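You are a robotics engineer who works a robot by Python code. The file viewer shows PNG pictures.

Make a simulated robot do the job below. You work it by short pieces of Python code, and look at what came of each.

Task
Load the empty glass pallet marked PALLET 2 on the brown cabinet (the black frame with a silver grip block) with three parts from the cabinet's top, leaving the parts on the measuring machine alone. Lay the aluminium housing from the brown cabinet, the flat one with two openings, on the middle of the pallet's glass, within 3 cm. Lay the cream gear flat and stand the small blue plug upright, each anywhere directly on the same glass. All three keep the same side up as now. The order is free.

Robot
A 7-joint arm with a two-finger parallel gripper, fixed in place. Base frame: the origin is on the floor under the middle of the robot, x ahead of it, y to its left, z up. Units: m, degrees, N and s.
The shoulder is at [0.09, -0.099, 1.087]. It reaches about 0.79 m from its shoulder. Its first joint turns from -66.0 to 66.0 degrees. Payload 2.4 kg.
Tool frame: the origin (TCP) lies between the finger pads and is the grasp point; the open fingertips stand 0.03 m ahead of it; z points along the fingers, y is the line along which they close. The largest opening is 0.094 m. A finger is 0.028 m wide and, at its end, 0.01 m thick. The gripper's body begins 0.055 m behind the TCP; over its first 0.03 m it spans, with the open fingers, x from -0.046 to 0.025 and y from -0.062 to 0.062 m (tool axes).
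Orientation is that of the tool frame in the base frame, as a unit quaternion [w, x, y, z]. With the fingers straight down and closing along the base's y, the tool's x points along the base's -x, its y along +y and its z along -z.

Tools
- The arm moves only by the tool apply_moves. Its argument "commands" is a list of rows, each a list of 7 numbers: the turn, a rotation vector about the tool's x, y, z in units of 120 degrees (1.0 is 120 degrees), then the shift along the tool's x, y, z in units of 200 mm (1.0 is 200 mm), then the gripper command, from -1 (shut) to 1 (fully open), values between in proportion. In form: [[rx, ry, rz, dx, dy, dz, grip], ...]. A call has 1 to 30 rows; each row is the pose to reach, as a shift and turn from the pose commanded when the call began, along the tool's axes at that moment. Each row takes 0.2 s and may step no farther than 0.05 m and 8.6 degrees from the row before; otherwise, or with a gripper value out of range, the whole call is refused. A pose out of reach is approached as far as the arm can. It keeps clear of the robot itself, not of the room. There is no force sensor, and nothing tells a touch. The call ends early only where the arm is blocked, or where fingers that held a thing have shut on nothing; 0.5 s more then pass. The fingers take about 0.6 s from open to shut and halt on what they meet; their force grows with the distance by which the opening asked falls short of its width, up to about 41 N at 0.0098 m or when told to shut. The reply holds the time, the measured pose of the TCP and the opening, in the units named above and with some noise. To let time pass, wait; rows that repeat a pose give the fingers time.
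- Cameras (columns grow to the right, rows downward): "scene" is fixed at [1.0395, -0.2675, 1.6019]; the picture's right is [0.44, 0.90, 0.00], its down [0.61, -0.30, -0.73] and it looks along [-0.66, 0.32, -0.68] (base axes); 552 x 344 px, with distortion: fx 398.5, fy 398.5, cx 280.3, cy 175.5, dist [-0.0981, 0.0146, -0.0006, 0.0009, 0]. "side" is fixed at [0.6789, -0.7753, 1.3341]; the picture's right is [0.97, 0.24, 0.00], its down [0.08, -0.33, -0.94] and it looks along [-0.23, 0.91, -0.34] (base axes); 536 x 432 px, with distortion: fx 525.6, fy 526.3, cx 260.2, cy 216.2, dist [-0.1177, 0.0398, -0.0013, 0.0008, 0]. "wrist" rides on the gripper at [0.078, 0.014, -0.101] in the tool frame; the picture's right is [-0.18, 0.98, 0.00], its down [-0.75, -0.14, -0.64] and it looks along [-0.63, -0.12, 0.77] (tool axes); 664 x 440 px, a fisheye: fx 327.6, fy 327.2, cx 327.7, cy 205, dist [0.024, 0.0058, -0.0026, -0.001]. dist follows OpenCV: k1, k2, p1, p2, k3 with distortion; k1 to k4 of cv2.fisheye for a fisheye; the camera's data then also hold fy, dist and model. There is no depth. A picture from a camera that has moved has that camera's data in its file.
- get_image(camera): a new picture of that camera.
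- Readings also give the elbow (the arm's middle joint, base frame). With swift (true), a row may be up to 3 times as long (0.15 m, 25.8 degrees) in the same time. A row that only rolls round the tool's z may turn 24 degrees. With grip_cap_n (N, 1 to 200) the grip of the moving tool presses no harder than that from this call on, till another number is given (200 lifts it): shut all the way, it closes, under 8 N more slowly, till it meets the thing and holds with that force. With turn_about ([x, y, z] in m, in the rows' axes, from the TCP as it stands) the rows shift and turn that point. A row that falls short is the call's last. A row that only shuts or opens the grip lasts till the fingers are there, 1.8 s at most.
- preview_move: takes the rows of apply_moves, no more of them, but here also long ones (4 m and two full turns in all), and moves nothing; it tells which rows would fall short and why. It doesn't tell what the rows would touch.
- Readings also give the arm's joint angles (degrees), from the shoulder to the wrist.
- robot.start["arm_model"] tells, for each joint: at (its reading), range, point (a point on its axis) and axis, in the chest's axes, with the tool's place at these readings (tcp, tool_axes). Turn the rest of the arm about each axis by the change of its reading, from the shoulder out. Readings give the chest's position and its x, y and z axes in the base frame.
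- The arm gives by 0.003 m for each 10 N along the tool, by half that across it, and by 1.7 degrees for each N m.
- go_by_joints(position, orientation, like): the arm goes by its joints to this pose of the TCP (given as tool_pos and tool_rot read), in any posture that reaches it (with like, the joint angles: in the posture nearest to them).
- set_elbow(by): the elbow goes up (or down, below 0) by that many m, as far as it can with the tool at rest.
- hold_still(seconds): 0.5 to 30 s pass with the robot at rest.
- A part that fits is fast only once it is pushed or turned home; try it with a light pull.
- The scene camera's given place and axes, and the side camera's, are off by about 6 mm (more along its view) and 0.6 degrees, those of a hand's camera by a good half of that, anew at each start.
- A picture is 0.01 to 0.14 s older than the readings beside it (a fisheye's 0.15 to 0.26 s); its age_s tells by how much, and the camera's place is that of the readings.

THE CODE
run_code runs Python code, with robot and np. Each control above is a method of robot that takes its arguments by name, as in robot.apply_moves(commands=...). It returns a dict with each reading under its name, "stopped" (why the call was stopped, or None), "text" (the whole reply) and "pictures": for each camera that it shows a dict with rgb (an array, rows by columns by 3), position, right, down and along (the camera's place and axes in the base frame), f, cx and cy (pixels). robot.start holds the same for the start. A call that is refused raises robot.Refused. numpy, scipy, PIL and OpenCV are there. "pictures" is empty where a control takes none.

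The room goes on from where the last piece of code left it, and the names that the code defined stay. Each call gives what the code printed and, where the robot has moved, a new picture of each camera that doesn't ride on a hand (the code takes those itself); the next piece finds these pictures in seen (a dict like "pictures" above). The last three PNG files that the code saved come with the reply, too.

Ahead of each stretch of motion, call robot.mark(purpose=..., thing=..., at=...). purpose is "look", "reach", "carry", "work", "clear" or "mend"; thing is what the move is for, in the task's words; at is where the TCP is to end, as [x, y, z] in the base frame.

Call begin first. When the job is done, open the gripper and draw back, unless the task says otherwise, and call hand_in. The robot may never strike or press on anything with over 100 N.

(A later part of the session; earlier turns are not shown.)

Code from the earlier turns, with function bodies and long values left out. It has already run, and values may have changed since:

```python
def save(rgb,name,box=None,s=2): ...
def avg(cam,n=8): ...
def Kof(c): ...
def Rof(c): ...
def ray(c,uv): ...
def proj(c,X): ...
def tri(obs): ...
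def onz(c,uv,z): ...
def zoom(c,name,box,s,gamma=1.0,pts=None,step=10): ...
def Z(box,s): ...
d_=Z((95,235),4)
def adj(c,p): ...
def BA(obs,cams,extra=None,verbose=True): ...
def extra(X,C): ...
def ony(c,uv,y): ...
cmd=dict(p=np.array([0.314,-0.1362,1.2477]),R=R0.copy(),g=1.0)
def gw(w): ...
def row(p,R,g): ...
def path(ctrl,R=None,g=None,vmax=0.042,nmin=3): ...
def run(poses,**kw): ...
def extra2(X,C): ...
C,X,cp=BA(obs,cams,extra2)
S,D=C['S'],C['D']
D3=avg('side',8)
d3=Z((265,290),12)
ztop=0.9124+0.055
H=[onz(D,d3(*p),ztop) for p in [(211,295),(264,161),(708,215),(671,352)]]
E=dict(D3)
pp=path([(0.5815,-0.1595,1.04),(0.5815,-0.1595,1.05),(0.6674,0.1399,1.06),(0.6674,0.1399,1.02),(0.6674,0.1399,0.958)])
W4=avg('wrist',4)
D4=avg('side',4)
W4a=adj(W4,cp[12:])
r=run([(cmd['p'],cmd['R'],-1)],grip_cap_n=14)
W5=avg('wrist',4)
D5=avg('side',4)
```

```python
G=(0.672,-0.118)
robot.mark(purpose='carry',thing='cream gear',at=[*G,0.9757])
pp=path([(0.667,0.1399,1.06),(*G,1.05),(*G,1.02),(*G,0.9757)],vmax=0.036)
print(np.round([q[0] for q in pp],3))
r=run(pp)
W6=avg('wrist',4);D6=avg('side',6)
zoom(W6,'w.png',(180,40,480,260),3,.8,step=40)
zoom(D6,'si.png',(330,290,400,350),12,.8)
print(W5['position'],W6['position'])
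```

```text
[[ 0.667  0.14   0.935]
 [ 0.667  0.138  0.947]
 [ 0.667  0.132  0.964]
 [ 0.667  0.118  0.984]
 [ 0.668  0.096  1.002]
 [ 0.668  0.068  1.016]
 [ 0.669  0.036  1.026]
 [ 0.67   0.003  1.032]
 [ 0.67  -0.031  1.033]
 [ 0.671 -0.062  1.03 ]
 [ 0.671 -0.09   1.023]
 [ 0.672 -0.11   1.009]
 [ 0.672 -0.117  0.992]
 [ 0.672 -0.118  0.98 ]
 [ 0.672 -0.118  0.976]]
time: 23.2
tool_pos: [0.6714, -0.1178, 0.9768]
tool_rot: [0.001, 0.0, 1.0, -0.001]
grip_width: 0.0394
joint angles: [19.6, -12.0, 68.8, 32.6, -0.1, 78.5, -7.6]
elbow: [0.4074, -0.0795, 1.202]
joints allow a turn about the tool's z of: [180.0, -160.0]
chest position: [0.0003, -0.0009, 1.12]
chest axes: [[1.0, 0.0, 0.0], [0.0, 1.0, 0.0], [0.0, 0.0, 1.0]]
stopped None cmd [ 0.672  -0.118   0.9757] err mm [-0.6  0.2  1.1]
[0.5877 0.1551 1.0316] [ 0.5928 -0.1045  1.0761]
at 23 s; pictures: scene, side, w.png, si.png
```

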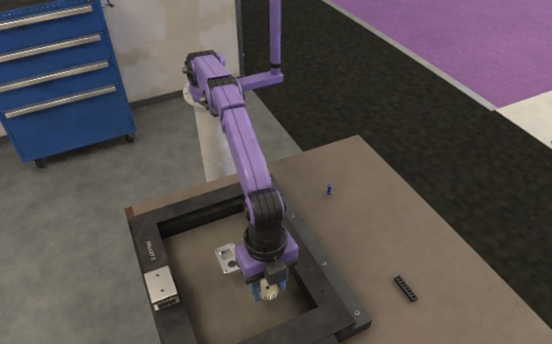

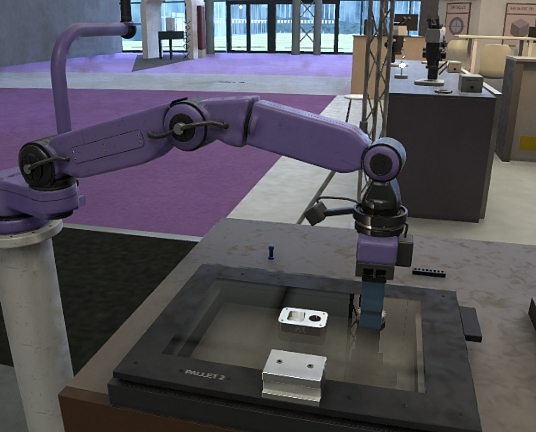

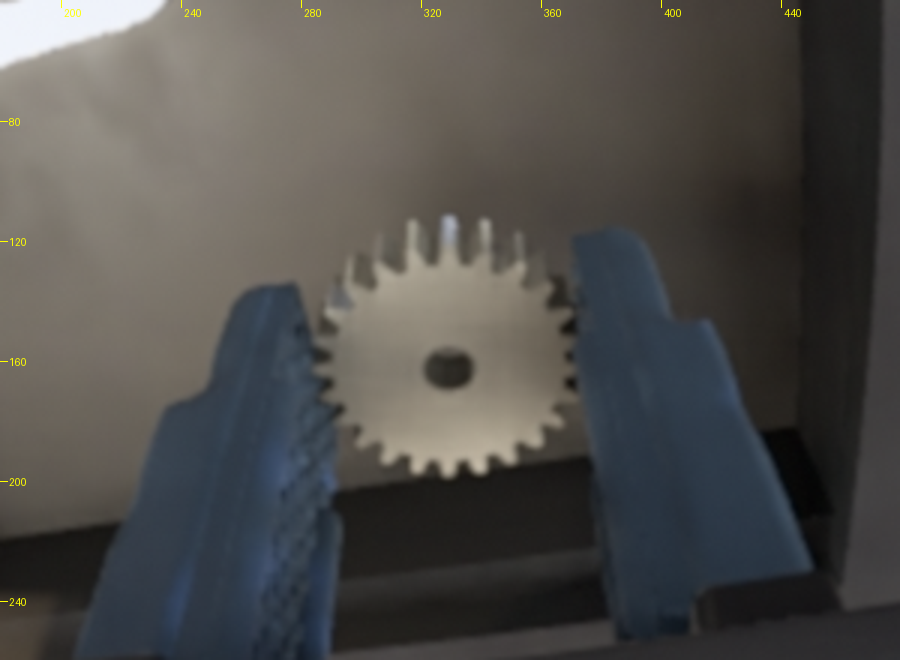

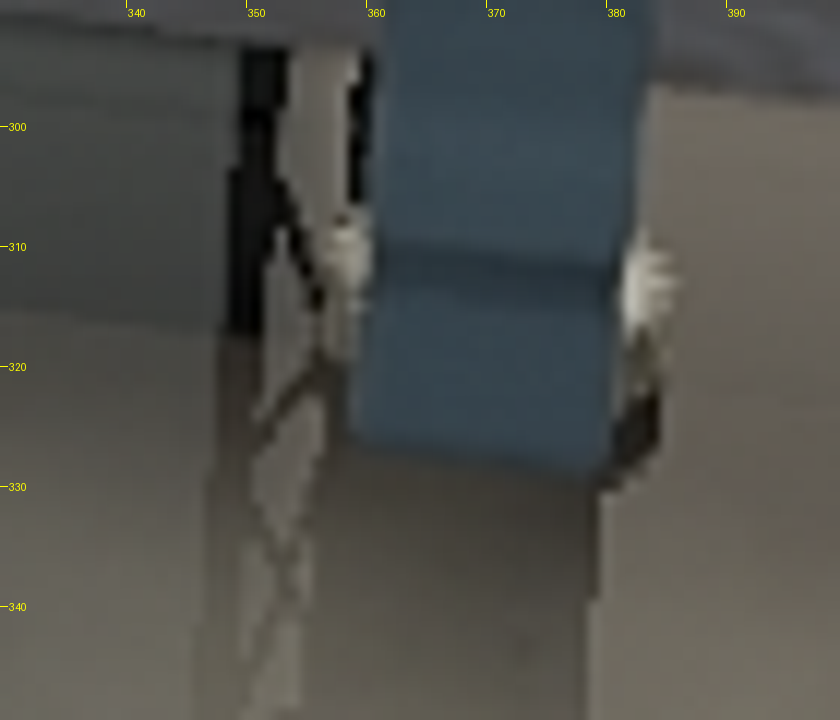

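```python
robot.mark(purpose='clear',thing='cream gear',at=[*G,0.9757])
r=run([(cmd['p'],cmd['R'],gw(0.06))])
assert r['grip_width']>0.055
PL=(0.4668,0.139)
robot.mark(purpose='reach',thing='small blue plug',at=[*PL,0.939])
pp=path([(*G,1.04),(*G,1.05),(*PL,1.05),(*PL,1.02),(*PL,0.970)],vmax=0.04)
n=len(pp)
pp=[(p,R,gw(0.06-0.026*np.clip((i-3)/(n-7),0,1))) for i,(p,R,g) in enumerate(pp)]
print(np.round([[*q[0],q[2]] for q in pp],3))
r=run(pp)
W7=avg('wrist',4);S7=avg('scene',4);D7=avg('side',4)
W7a=adj(W7,cp[12:])
zoom(W7,'w.png',(250,60,400,200),7,.8,step=20,pts=proj(W7a,[X['plugtop'],X['plugtop']-[0,0,.027]]))
zoom(D7,'si.png',(240,205,310,270),12,.7)
```

```text
time: 23.9
tool_pos: [0.6715, -0.1178, 0.9769]
tool_rot: [0.001, 0.0, 1.0, -0.001]
grip_width: 0.0601
joint angles: [19.5, -11.9, 68.8, 32.5, -0.1, 78.6, -7.6]
elbow: [0.4074, -0.0795, 1.202]
joints allow a turn about the tool's z of: [180.0, -160.0]
chest position: [0.0003, -0.0009, 1.12]
chest axes: [[1.0, 0.0, 0.0], [0.0, 1.0, 0.0], [0.0, 0.0, 1.0]]
stopped None cmd [ 0.672  -0.118   0.9757] err mm [-0.5  0.2  1.2]
[[ 0.672 -0.118  0.981  0.277]
 [ 0.671 -0.117  0.995  0.277]
 [ 0.666 -0.11   1.015  0.277]
 [ 0.65  -0.091  1.028  0.277]
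 [ 0.63  -0.065  1.035  0.207]
 [ 0.607 -0.037  1.038  0.138]
 [ 0.583 -0.006  1.039  0.069]
 [ 0.558  0.025  1.038  0.   ]
 [ 0.534  0.055  1.035 -0.069]
 [ 0.511  0.084  1.029 -0.138]
 [ 0.491  0.109  1.021 -0.207]
 [ 0.475  0.128  1.007 -0.277]
 [ 0.468  0.138  0.989 -0.277]
 [ 0.467  0.139  0.975 -0.277]
 [ 0.467  0.139  0.97  -0.277]]
time: 27.5
tool_pos: [0.4666, 0.1387, 0.9693]
tool_rot: [-0.002, 0.001, 1.0, -0.001]
grip_width: 0.0333
joint angles: [17.1, -44.9, 33.4, 104.1, 0.0, 42.7, 27.9]
elbow: [0.2928, 0.0459, 1.3471]
joints allow a turn about the tool's z of: [150.0, -200.0]
chest position: [0.0003, -0.0009, 1.12]
chest axes: [[1.0, 0.0, 0.0], [0.0, 1.0, 0.0], [0.0, 0.0, 1.0]]
stopped None cmd [0.4668 0.139  0.97  ] err mm [-0.2 -0.3 -0.7]
at 28 s; pictures: scene, side, w.png, si.png
```

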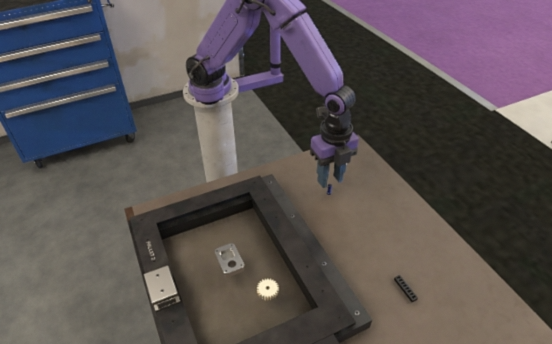

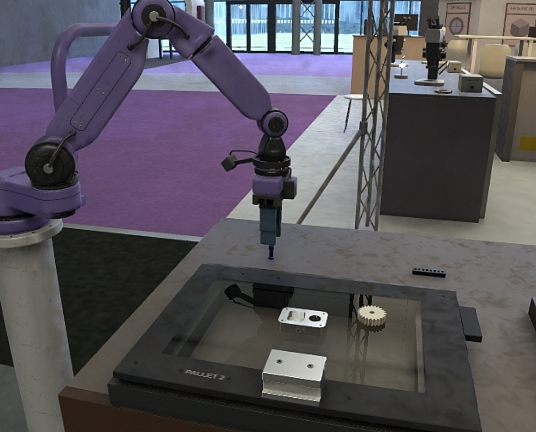

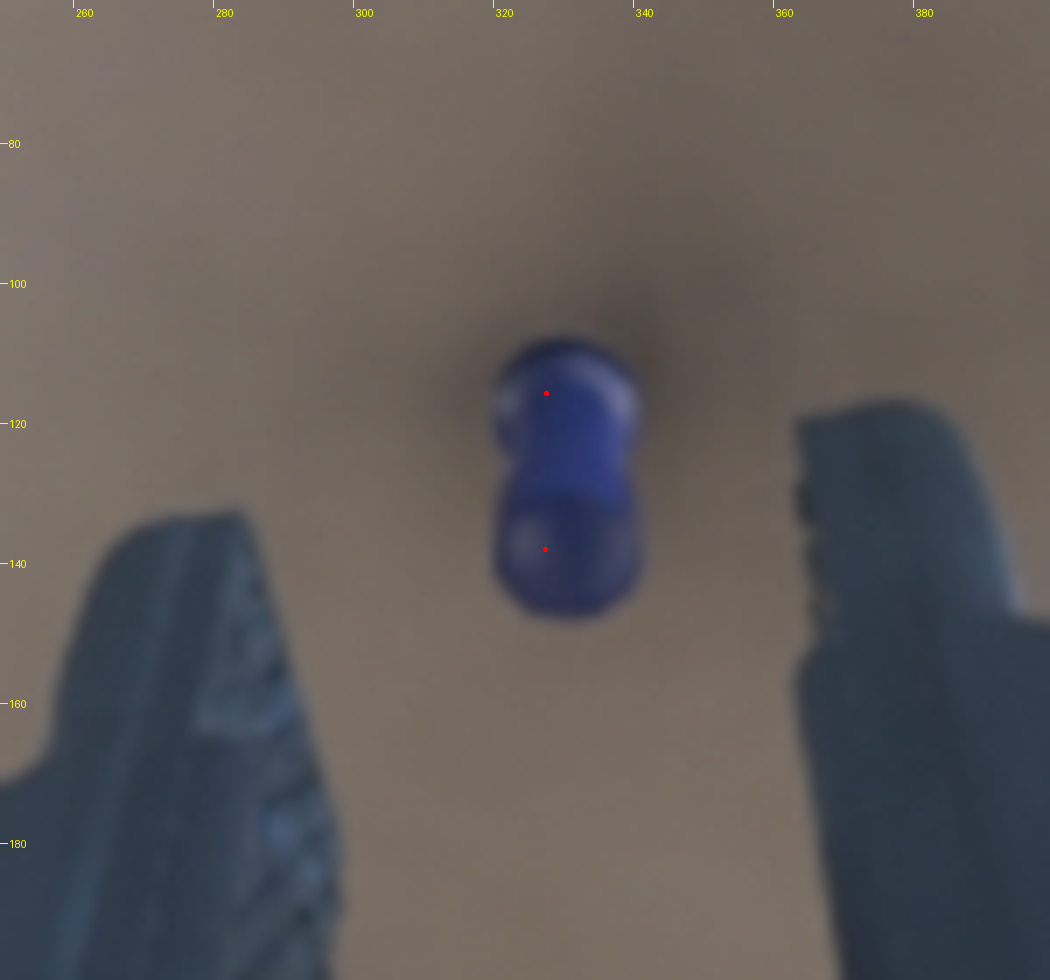

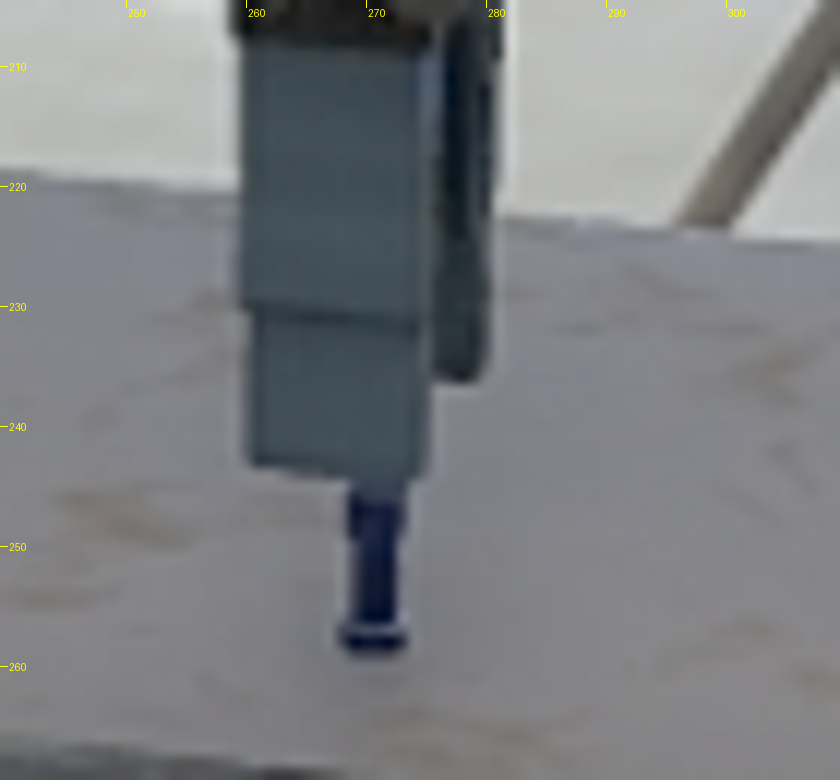

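```python
w7=Z((250,60),7)
print(W7['position'])
print('top',onz(W7a,w7(569,555),0.926),onz(W7a,w7(494,555),0.926),onz(W7a,w7(644,555),0.926))
print('base',onz(W7a,w7(566,407),0.8985))
a=onz(W7a,w7(245,510),0.9402);b=onz(W7a,w7(796,417),0.9402);print(a,b,(a+b)/2)
# where a gripped thing's centre lay, in the same camera model
W5a=adj(W5,cp[12:]);print('gear held',onz(W5a,Z((180,40),3)(448.5,368.5),0.9085)-W5['position'])
print('plug now',onz(W7a,w7(569,555),0.926)-W7['position'])
print(W5['right'],W5['along'],W7['right'],W7['along'])
```

```text
[0.3897 0.154  1.0709]
top [0.46772445 0.14142919 0.926     ] [0.46675552 0.13620563 0.926     ] [0.46866952 0.14665891 0.926     ]
base [0.46867928 0.14116518 0.8985    ]
[0.45309388 0.12312143 0.9402    ] [0.45301508 0.15826836 0.9402    ] [0.45305448 0.1406949  0.9402    ]
gear held [ 0.07918468 -0.01320507 -0.1231    ]
plug now [ 0.07802445 -0.01257081 -0.1449    ]
[ 1.836e-01  9.830e-01 -7.000e-04] [ 0.6332 -0.1188 -0.7648] [ 0.1879  0.9822 -0.0019] [ 0.6275 -0.1215 -0.7691]
at 28 s; pictures: none, as the robot has not moved
```

```python
PL=(0.4676,0.1396)
r=run(path([(*PL,0.938)],nmin=4))
r=run([(cmd['p'],cmd['R'],-1)],grip_cap_n=7)
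W8=avg('wrist',4);S8=avg('scene',4);D8=avg('side',4)
print(W8['position'],W8['along'])
zoom(W8,'w.png',(250,80,400,220),7,.7,step=20)
zoom(D8,'si.png',(240,205,310,270),12,.7)
```

```text
time: 28.8
tool_pos: [0.4677, 0.1388, 0.9372]
tool_rot: [-0.002, 0.001, 1.0, -0.001]
grip_width: 0.0333
joint angles: [16.9, -44.7, 38.0, 104.5, 0.0, 37.7, 27.8]
elbow: [0.3047, 0.0537, 1.3335]
joints allow a turn about the tool's z of: [150.0, -200.0]
chest position: [0.0003, -0.0009, 1.12]
chest axes: [[1.0, 0.0, 0.0], [0.0, 1.0, 0.0], [0.0, 0.0, 1.0]]
stopped None cmd [0.4676 0.1396 0.938 ] err mm [ 0.1 -0.8 -0.8]
time: 30.7
tool_pos: [0.4679, 0.1389, 0.9373]
tool_rot: [-0.002, 0.001, 1.0, -0.001]
grip_width: 0.0095
joint angles: [16.9, -44.7, 38.0, 104.5, 0.0, 37.7, 27.8]
elbow: [0.3047, 0.0537, 1.3335]
joints allow a turn about the tool's z of: [150.0, -200.0]
chest position: [0.0003, -0.0009, 1.12]
chest axes: [[1.0, 0.0, 0.0], [0.0, 1.0, 0.0], [0.0, 0.0, 1.0]]
stopped None cmd [0.4676 0.1396 0.938 ] err mm [ 0.3 -0.7 -0.7]
[0.3896 0.1548 1.0381] [ 0.6282 -0.1205 -0.7686]
at 31 s; pictures: scene, side, w.png, si.png
```

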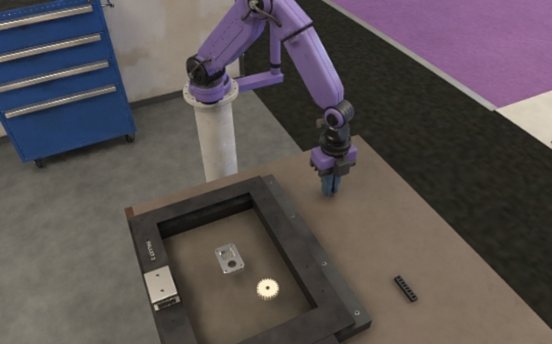

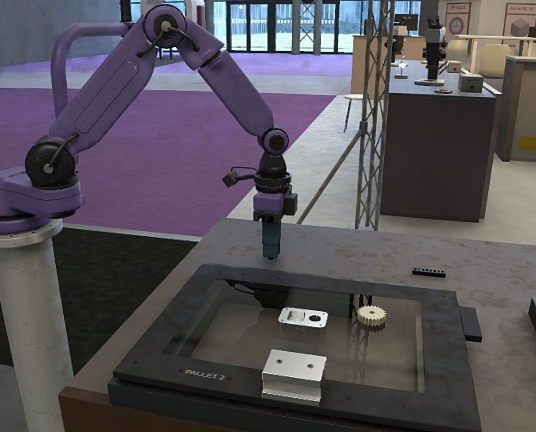

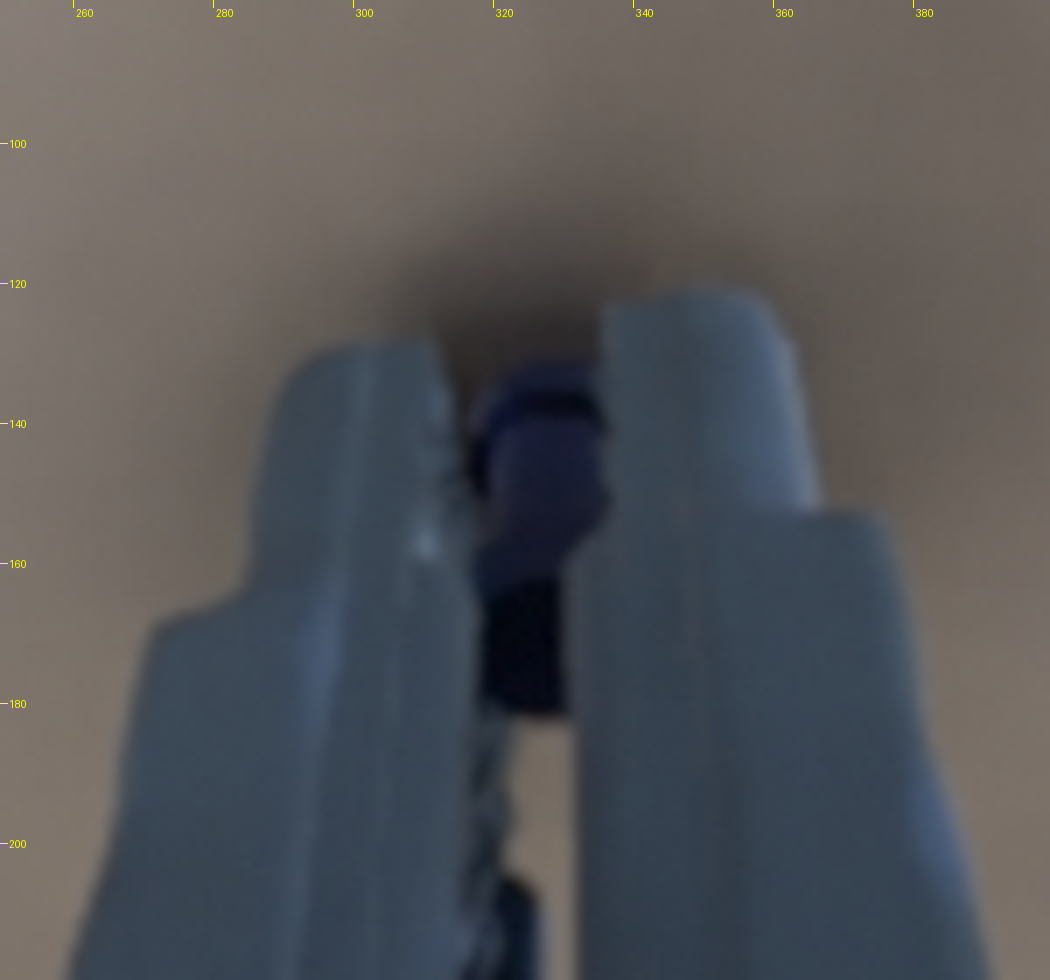

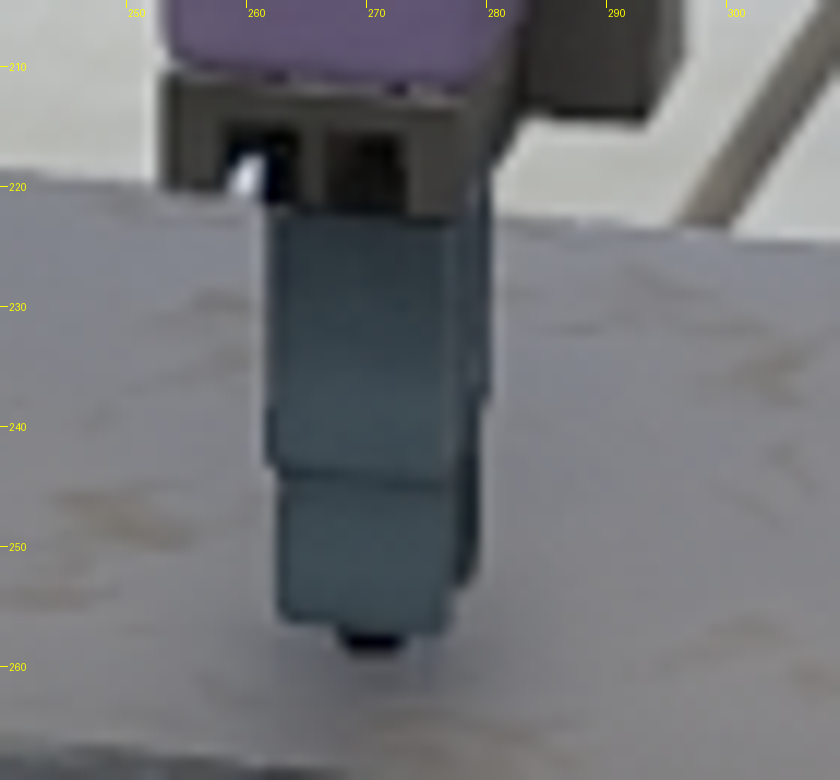

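```python
Q=(0.487,-0.118)
robot.mark(purpose='carry',thing='small blue plug',at=[*Q,0.9835])
r=run(path([(*PL,1.065),(*Q,1.055),(*Q,1.03),(*Q,0.9895)],vmax=0.036))
W9=avg('wrist',4);S9=avg('scene',4);D9=avg('side',10)
print(W9['position'],W9['along'])
zoom(W9,'w.png',(250,80,400,220),7,.7,step=20)
uv=proj(D,[*Q,0.944])[0];print(uv)
bx=(int(uv[0])-25,int(uv[1])-25,int(uv[0])+25,int(uv[1])+25);print(bx)
E=dict(D9);E['rgb']=(D9['rgb']-10)*2.5
zoom(E,'si.png',bx,18,1)
```

```text
time: 33.9
tool_pos: [0.4873, -0.1187, 0.9899]
tool_rot: [-0.002, 0.001, 1.0, 0.0]
grip_width: 0.0095
joint angles: [36.7, -31.0, 30.7, 103.5, -0.1, 46.0, -5.5]
elbow: [0.2772, -0.0975, 1.3554]
joints allow a turn about the tool's z of: [190.0, -170.0]
chest position: [0.0003, -0.0009, 1.12]
chest axes: [[1.0, 0.0, 0.0], [0.0, 1.0, 0.0], [0.0, 0.0, 1.0]]
stopped None cmd [ 0.487  -0.118   0.9895] err mm [ 0.3 -0.7  0.4]
[ 0.4096 -0.104   1.092 ] [ 0.6285 -0.1195 -0.7686]
[244.31287867 302.25229694]
(219, 277, 269, 327)
at 34 s; pictures: scene, side, w.png, si.png
```

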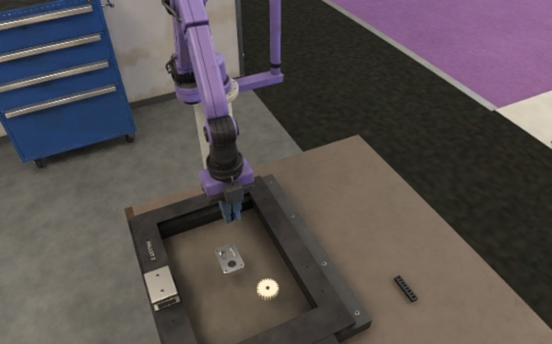

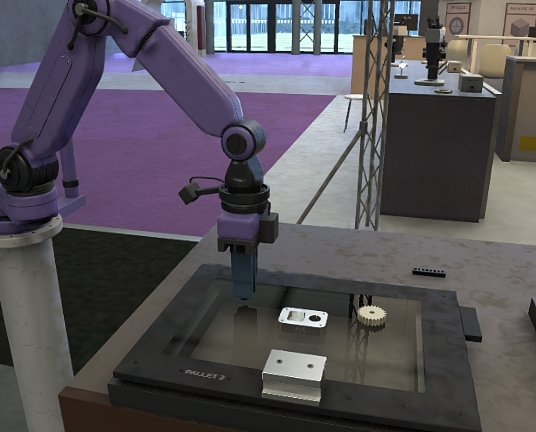

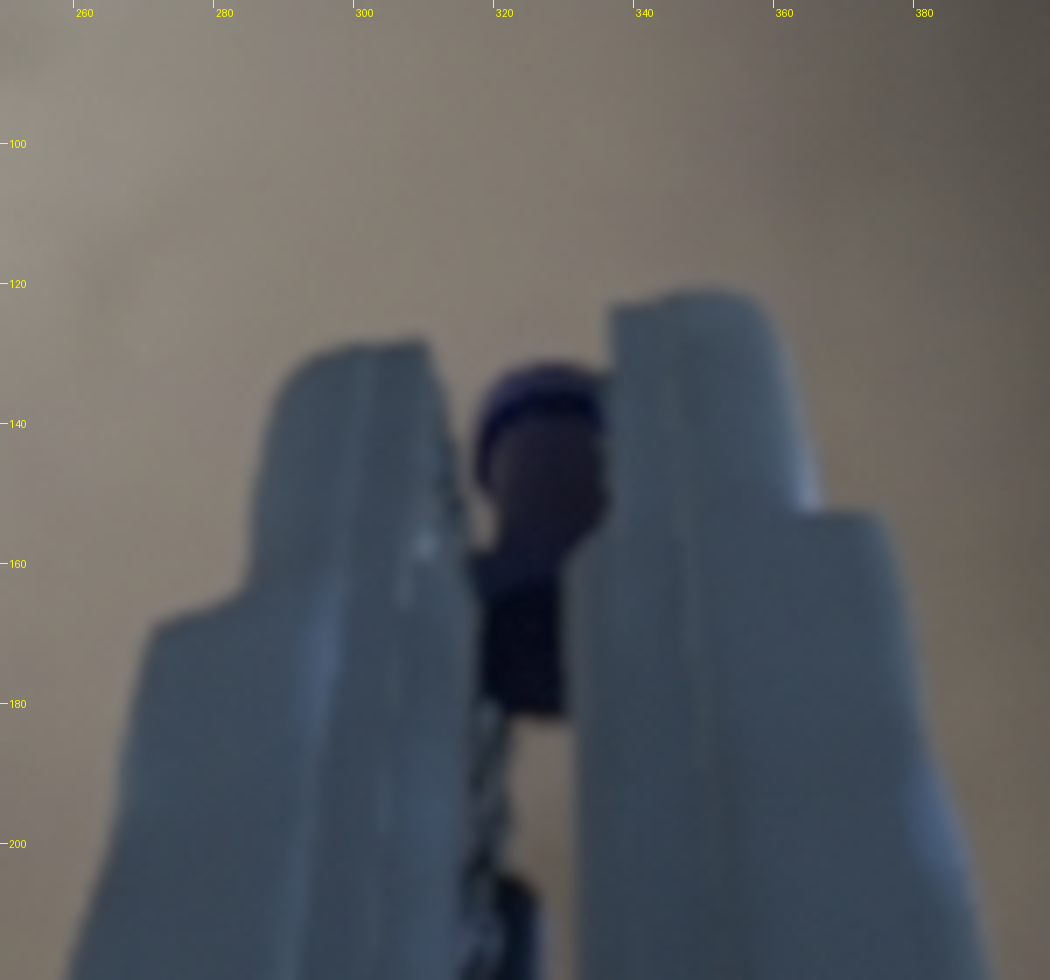

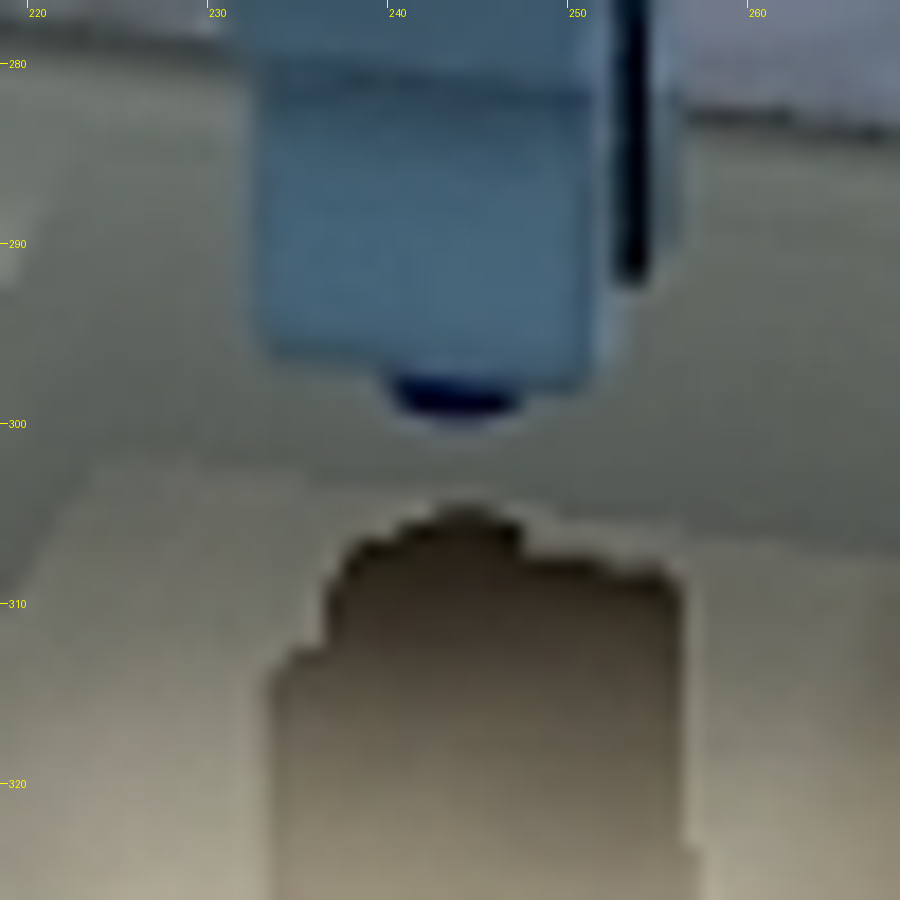

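```python
r=run(path([(*Q,0.9818)],nmin=3))
W10=avg('wrist',4);D10=avg('side',10)
print(W10['position'],W10['along'])
zoom(W10,'w.png',(250,80,400,220),7,.7,step=20)
E=dict(D10);E['rgb']=(D10['rgb']-10)*2.5
zoom(E,'si.png',bx,18,1)
```

```text
time: 34.7
tool_pos: [0.4874, -0.1181, 0.9837]
tool_rot: [-0.002, 0.001, 1.0, -0.001]
grip_width: 0.0095
joint angles: [36.7, -31.0, 31.6, 103.9, -0.1, 44.7, -5.5]
elbow: [0.2843, -0.097, 1.3538]
joints allow a turn about the tool's z of: [190.0, -170.0]
chest position: [0.0002, -0.0009, 1.12]
chest axes: [[1.0, 0.0, 0.0001], [0.0, 1.0, 0.0], [-0.0001, 0.0, 1.0]]
stopped None cmd [ 0.487  -0.118   0.9818] err mm [ 0.4 -0.1  1.9]
[ 0.4097 -0.1036  1.0837] [ 0.6293 -0.1204 -0.7678]
at 35 s; pictures: scene, side, w.png, si.png
```

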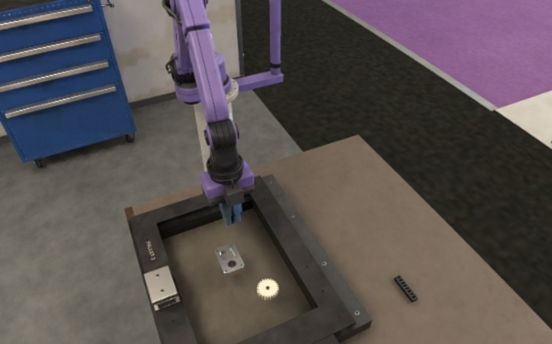

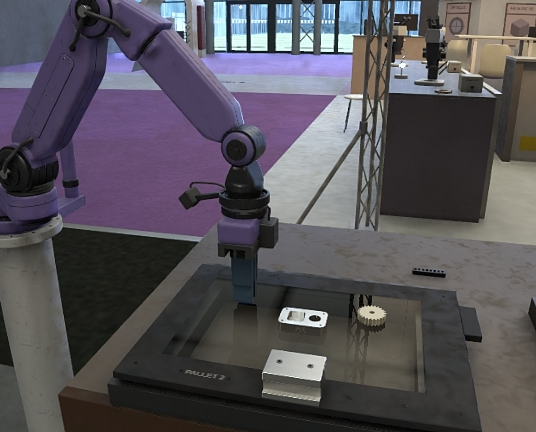

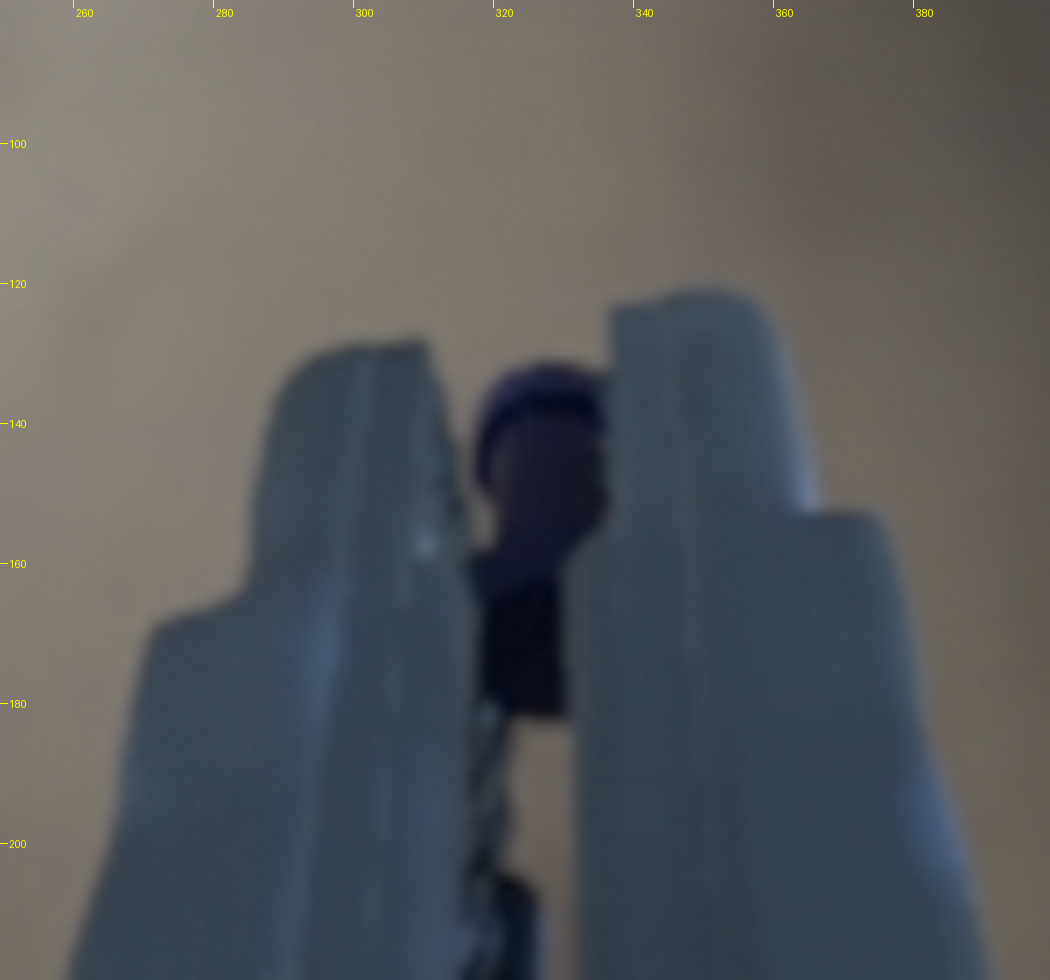

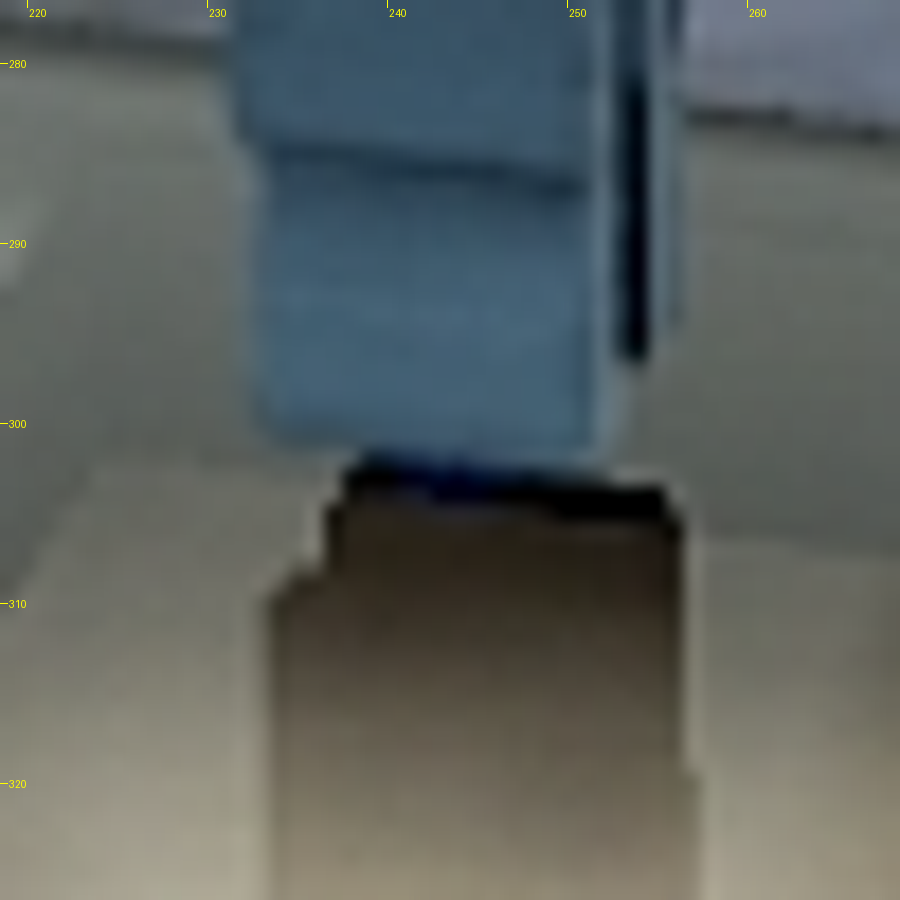

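```python
robot.mark(purpose='clear',thing='small blue plug',at=[0.45,-0.118,1.12])
r=run([(cmd['p'],cmd['R'],gw(0.04))])
assert r['grip_width']>0.03
r=run(path([(*Q,1.06),(*Q,1.08),(0.45,-0.118,1.12)],g=1.0))
WF=avg('wrist',4);SF=avg('scene',6);DF=avg('side',6)
fr=[X[k] for k in 'ABCDEFGH']+[X['b1'],X['b2']]
i4=onz(D,d_(1323,632),.944);ctr=(X['i1']+X['i2']+X['i3']+i4)/4;print('glass centre',ctr)
c=[[ctr[0],ctr[1],0.958]]
zoom(WF,'w.png',(0,0,664,440),2,.8,step=40,pts=proj(adj(WF,cp[12:]),c))
zoom(SF,'sc.png',(115,160,425,344),5,0.7,step=20,pts=proj(S,fr+c))
zoom(DF,'si.png',(200,255,460,370),6,0.8,step=20,pts=proj(D,fr+c))
```

```text
time: 35.5
tool_pos: [0.4867, -0.1176, 0.9819]
tool_rot: [-0.002, 0.001, 1.0, -0.001]
grip_width: 0.0399
joint angles: [36.7, -31.0, 31.8, 103.9, -0.1, 44.5, -5.4]
elbow: [0.2843, -0.097, 1.3538]
joints allow a turn about the tool's z of: [190.0, -170.0]
chest position: [0.0003, -0.0009, 1.12]
chest axes: [[1.0, 0.0, 0.0], [0.0, 1.0, 0.0], [0.0, 0.0, 1.0]]
stopped None cmd [ 0.487  -0.118   0.9818] err mm [-0.3  0.4  0.1]
time: 37.2
tool_pos: [0.4497, -0.1181, 1.1197]
tool_rot: [0.002, 0.001, 1.0, -0.002]
grip_width: 0.094
joint angles: [39.1, -33.7, 12.5, 100.4, -0.1, 66.8, -5.3]
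elbow: [0.1928, -0.0949, 1.403]
joints allow a turn about the tool's z of: [190.0, -170.0]
chest position: [0.0003, -0.0009, 1.12]
chest axes: [[1.0, 0.0, 0.0], [0.0, 1.0, 0.0], [0.0, 0.0, 1.0]]
stopped None cmd [ 0.45  -0.118  1.12 ] err mm [-0.3 -0.1 -0.3]
glass centre [ 0.58144806 -0.15941198  0.94370392]
at 37 s; pictures: scene, side, w.png, sc.png, si.png
```

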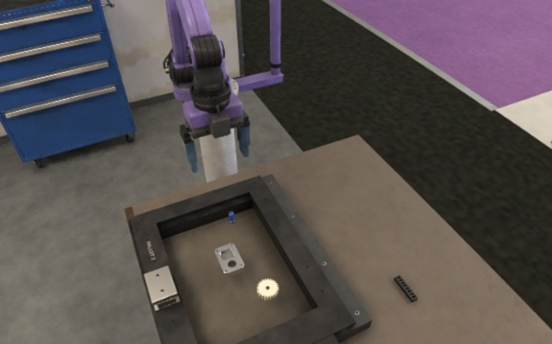

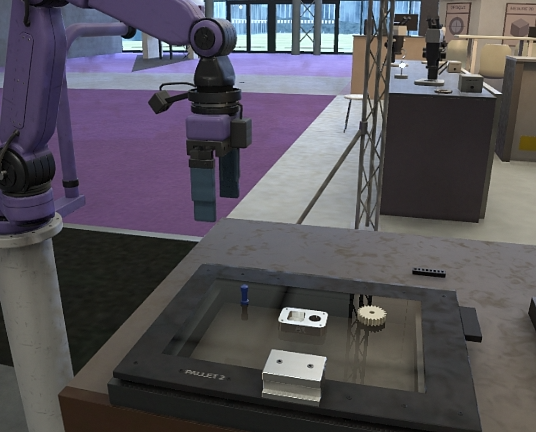

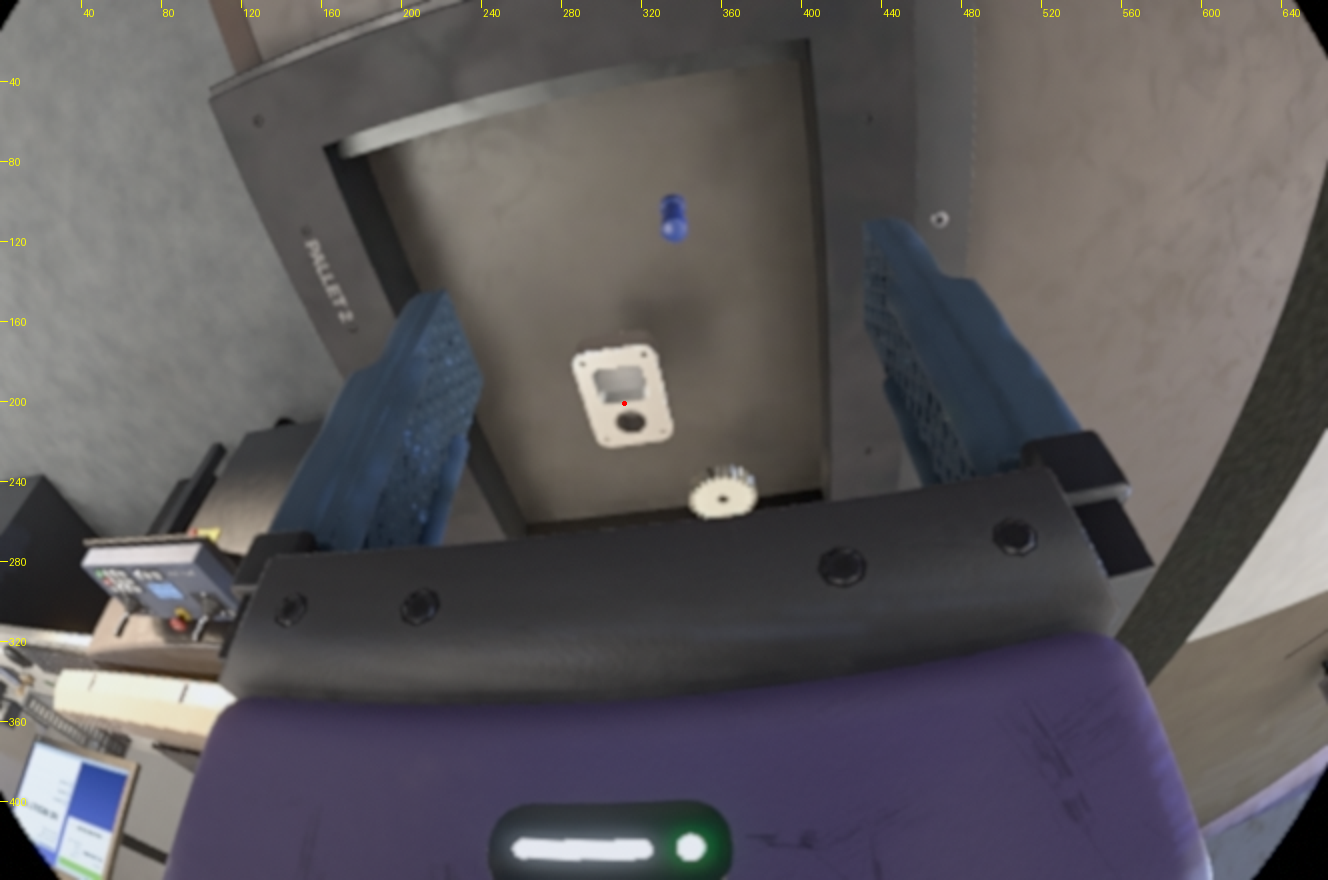

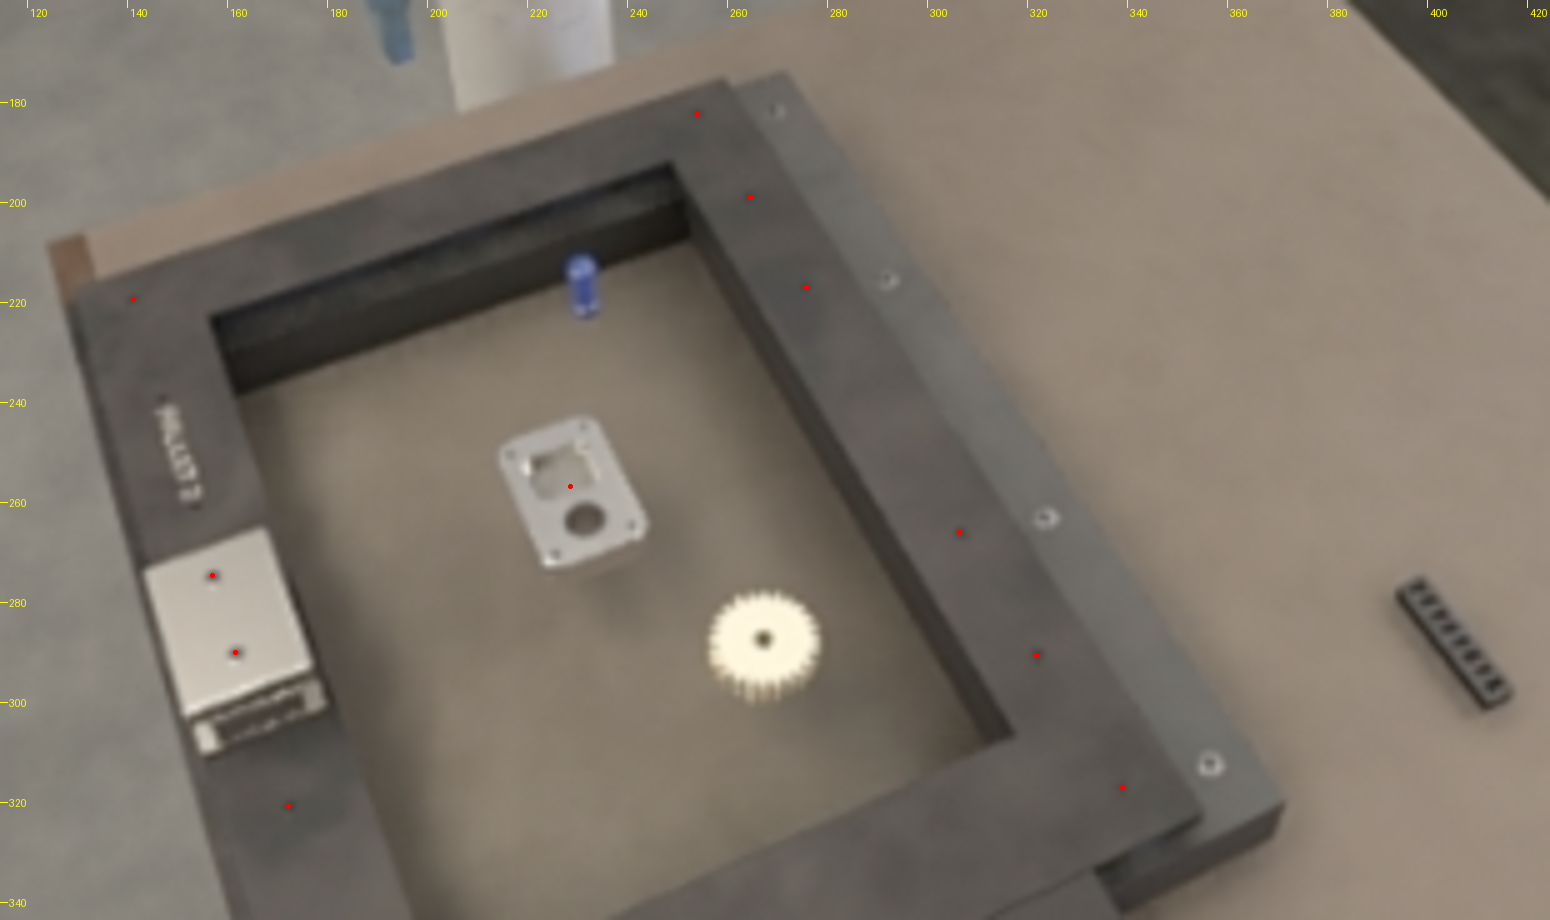

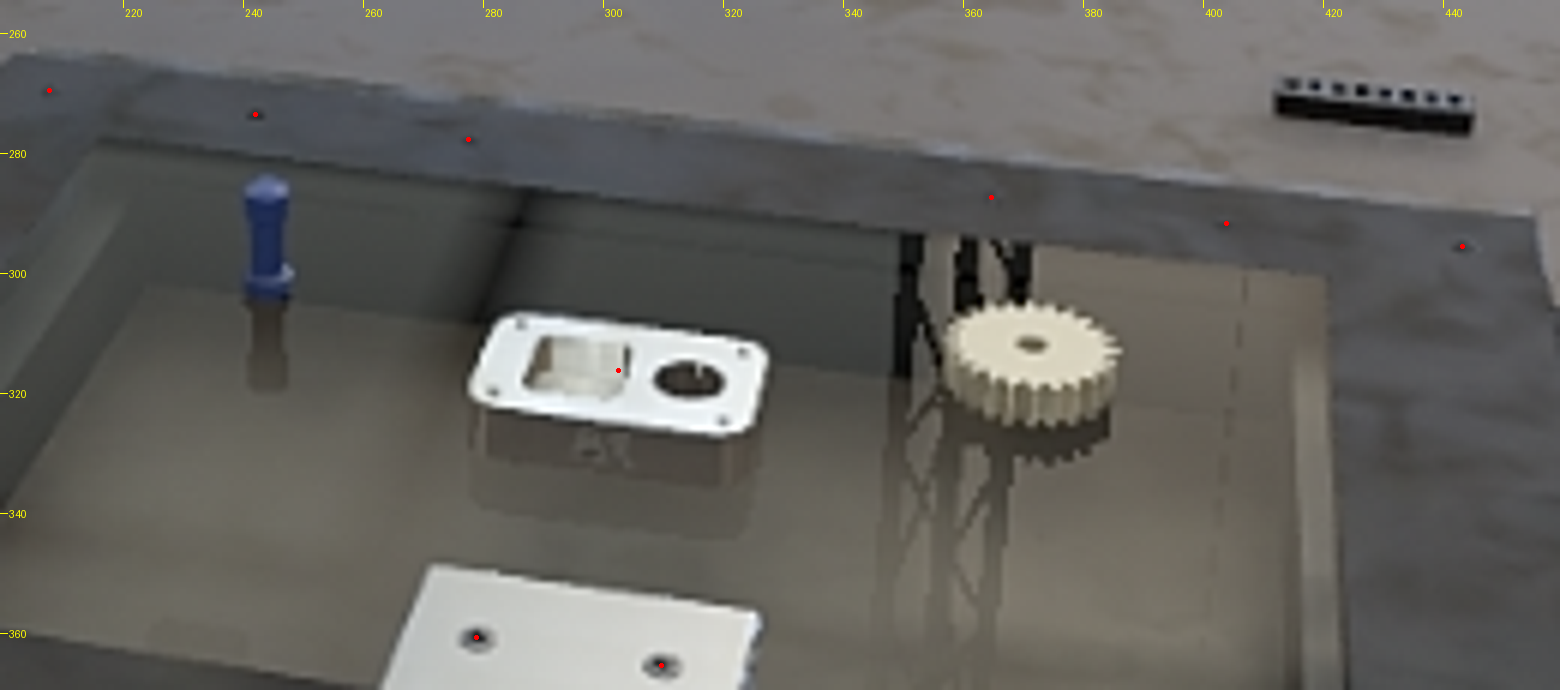

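Request:
hand_in()

```text
Handed in.
```

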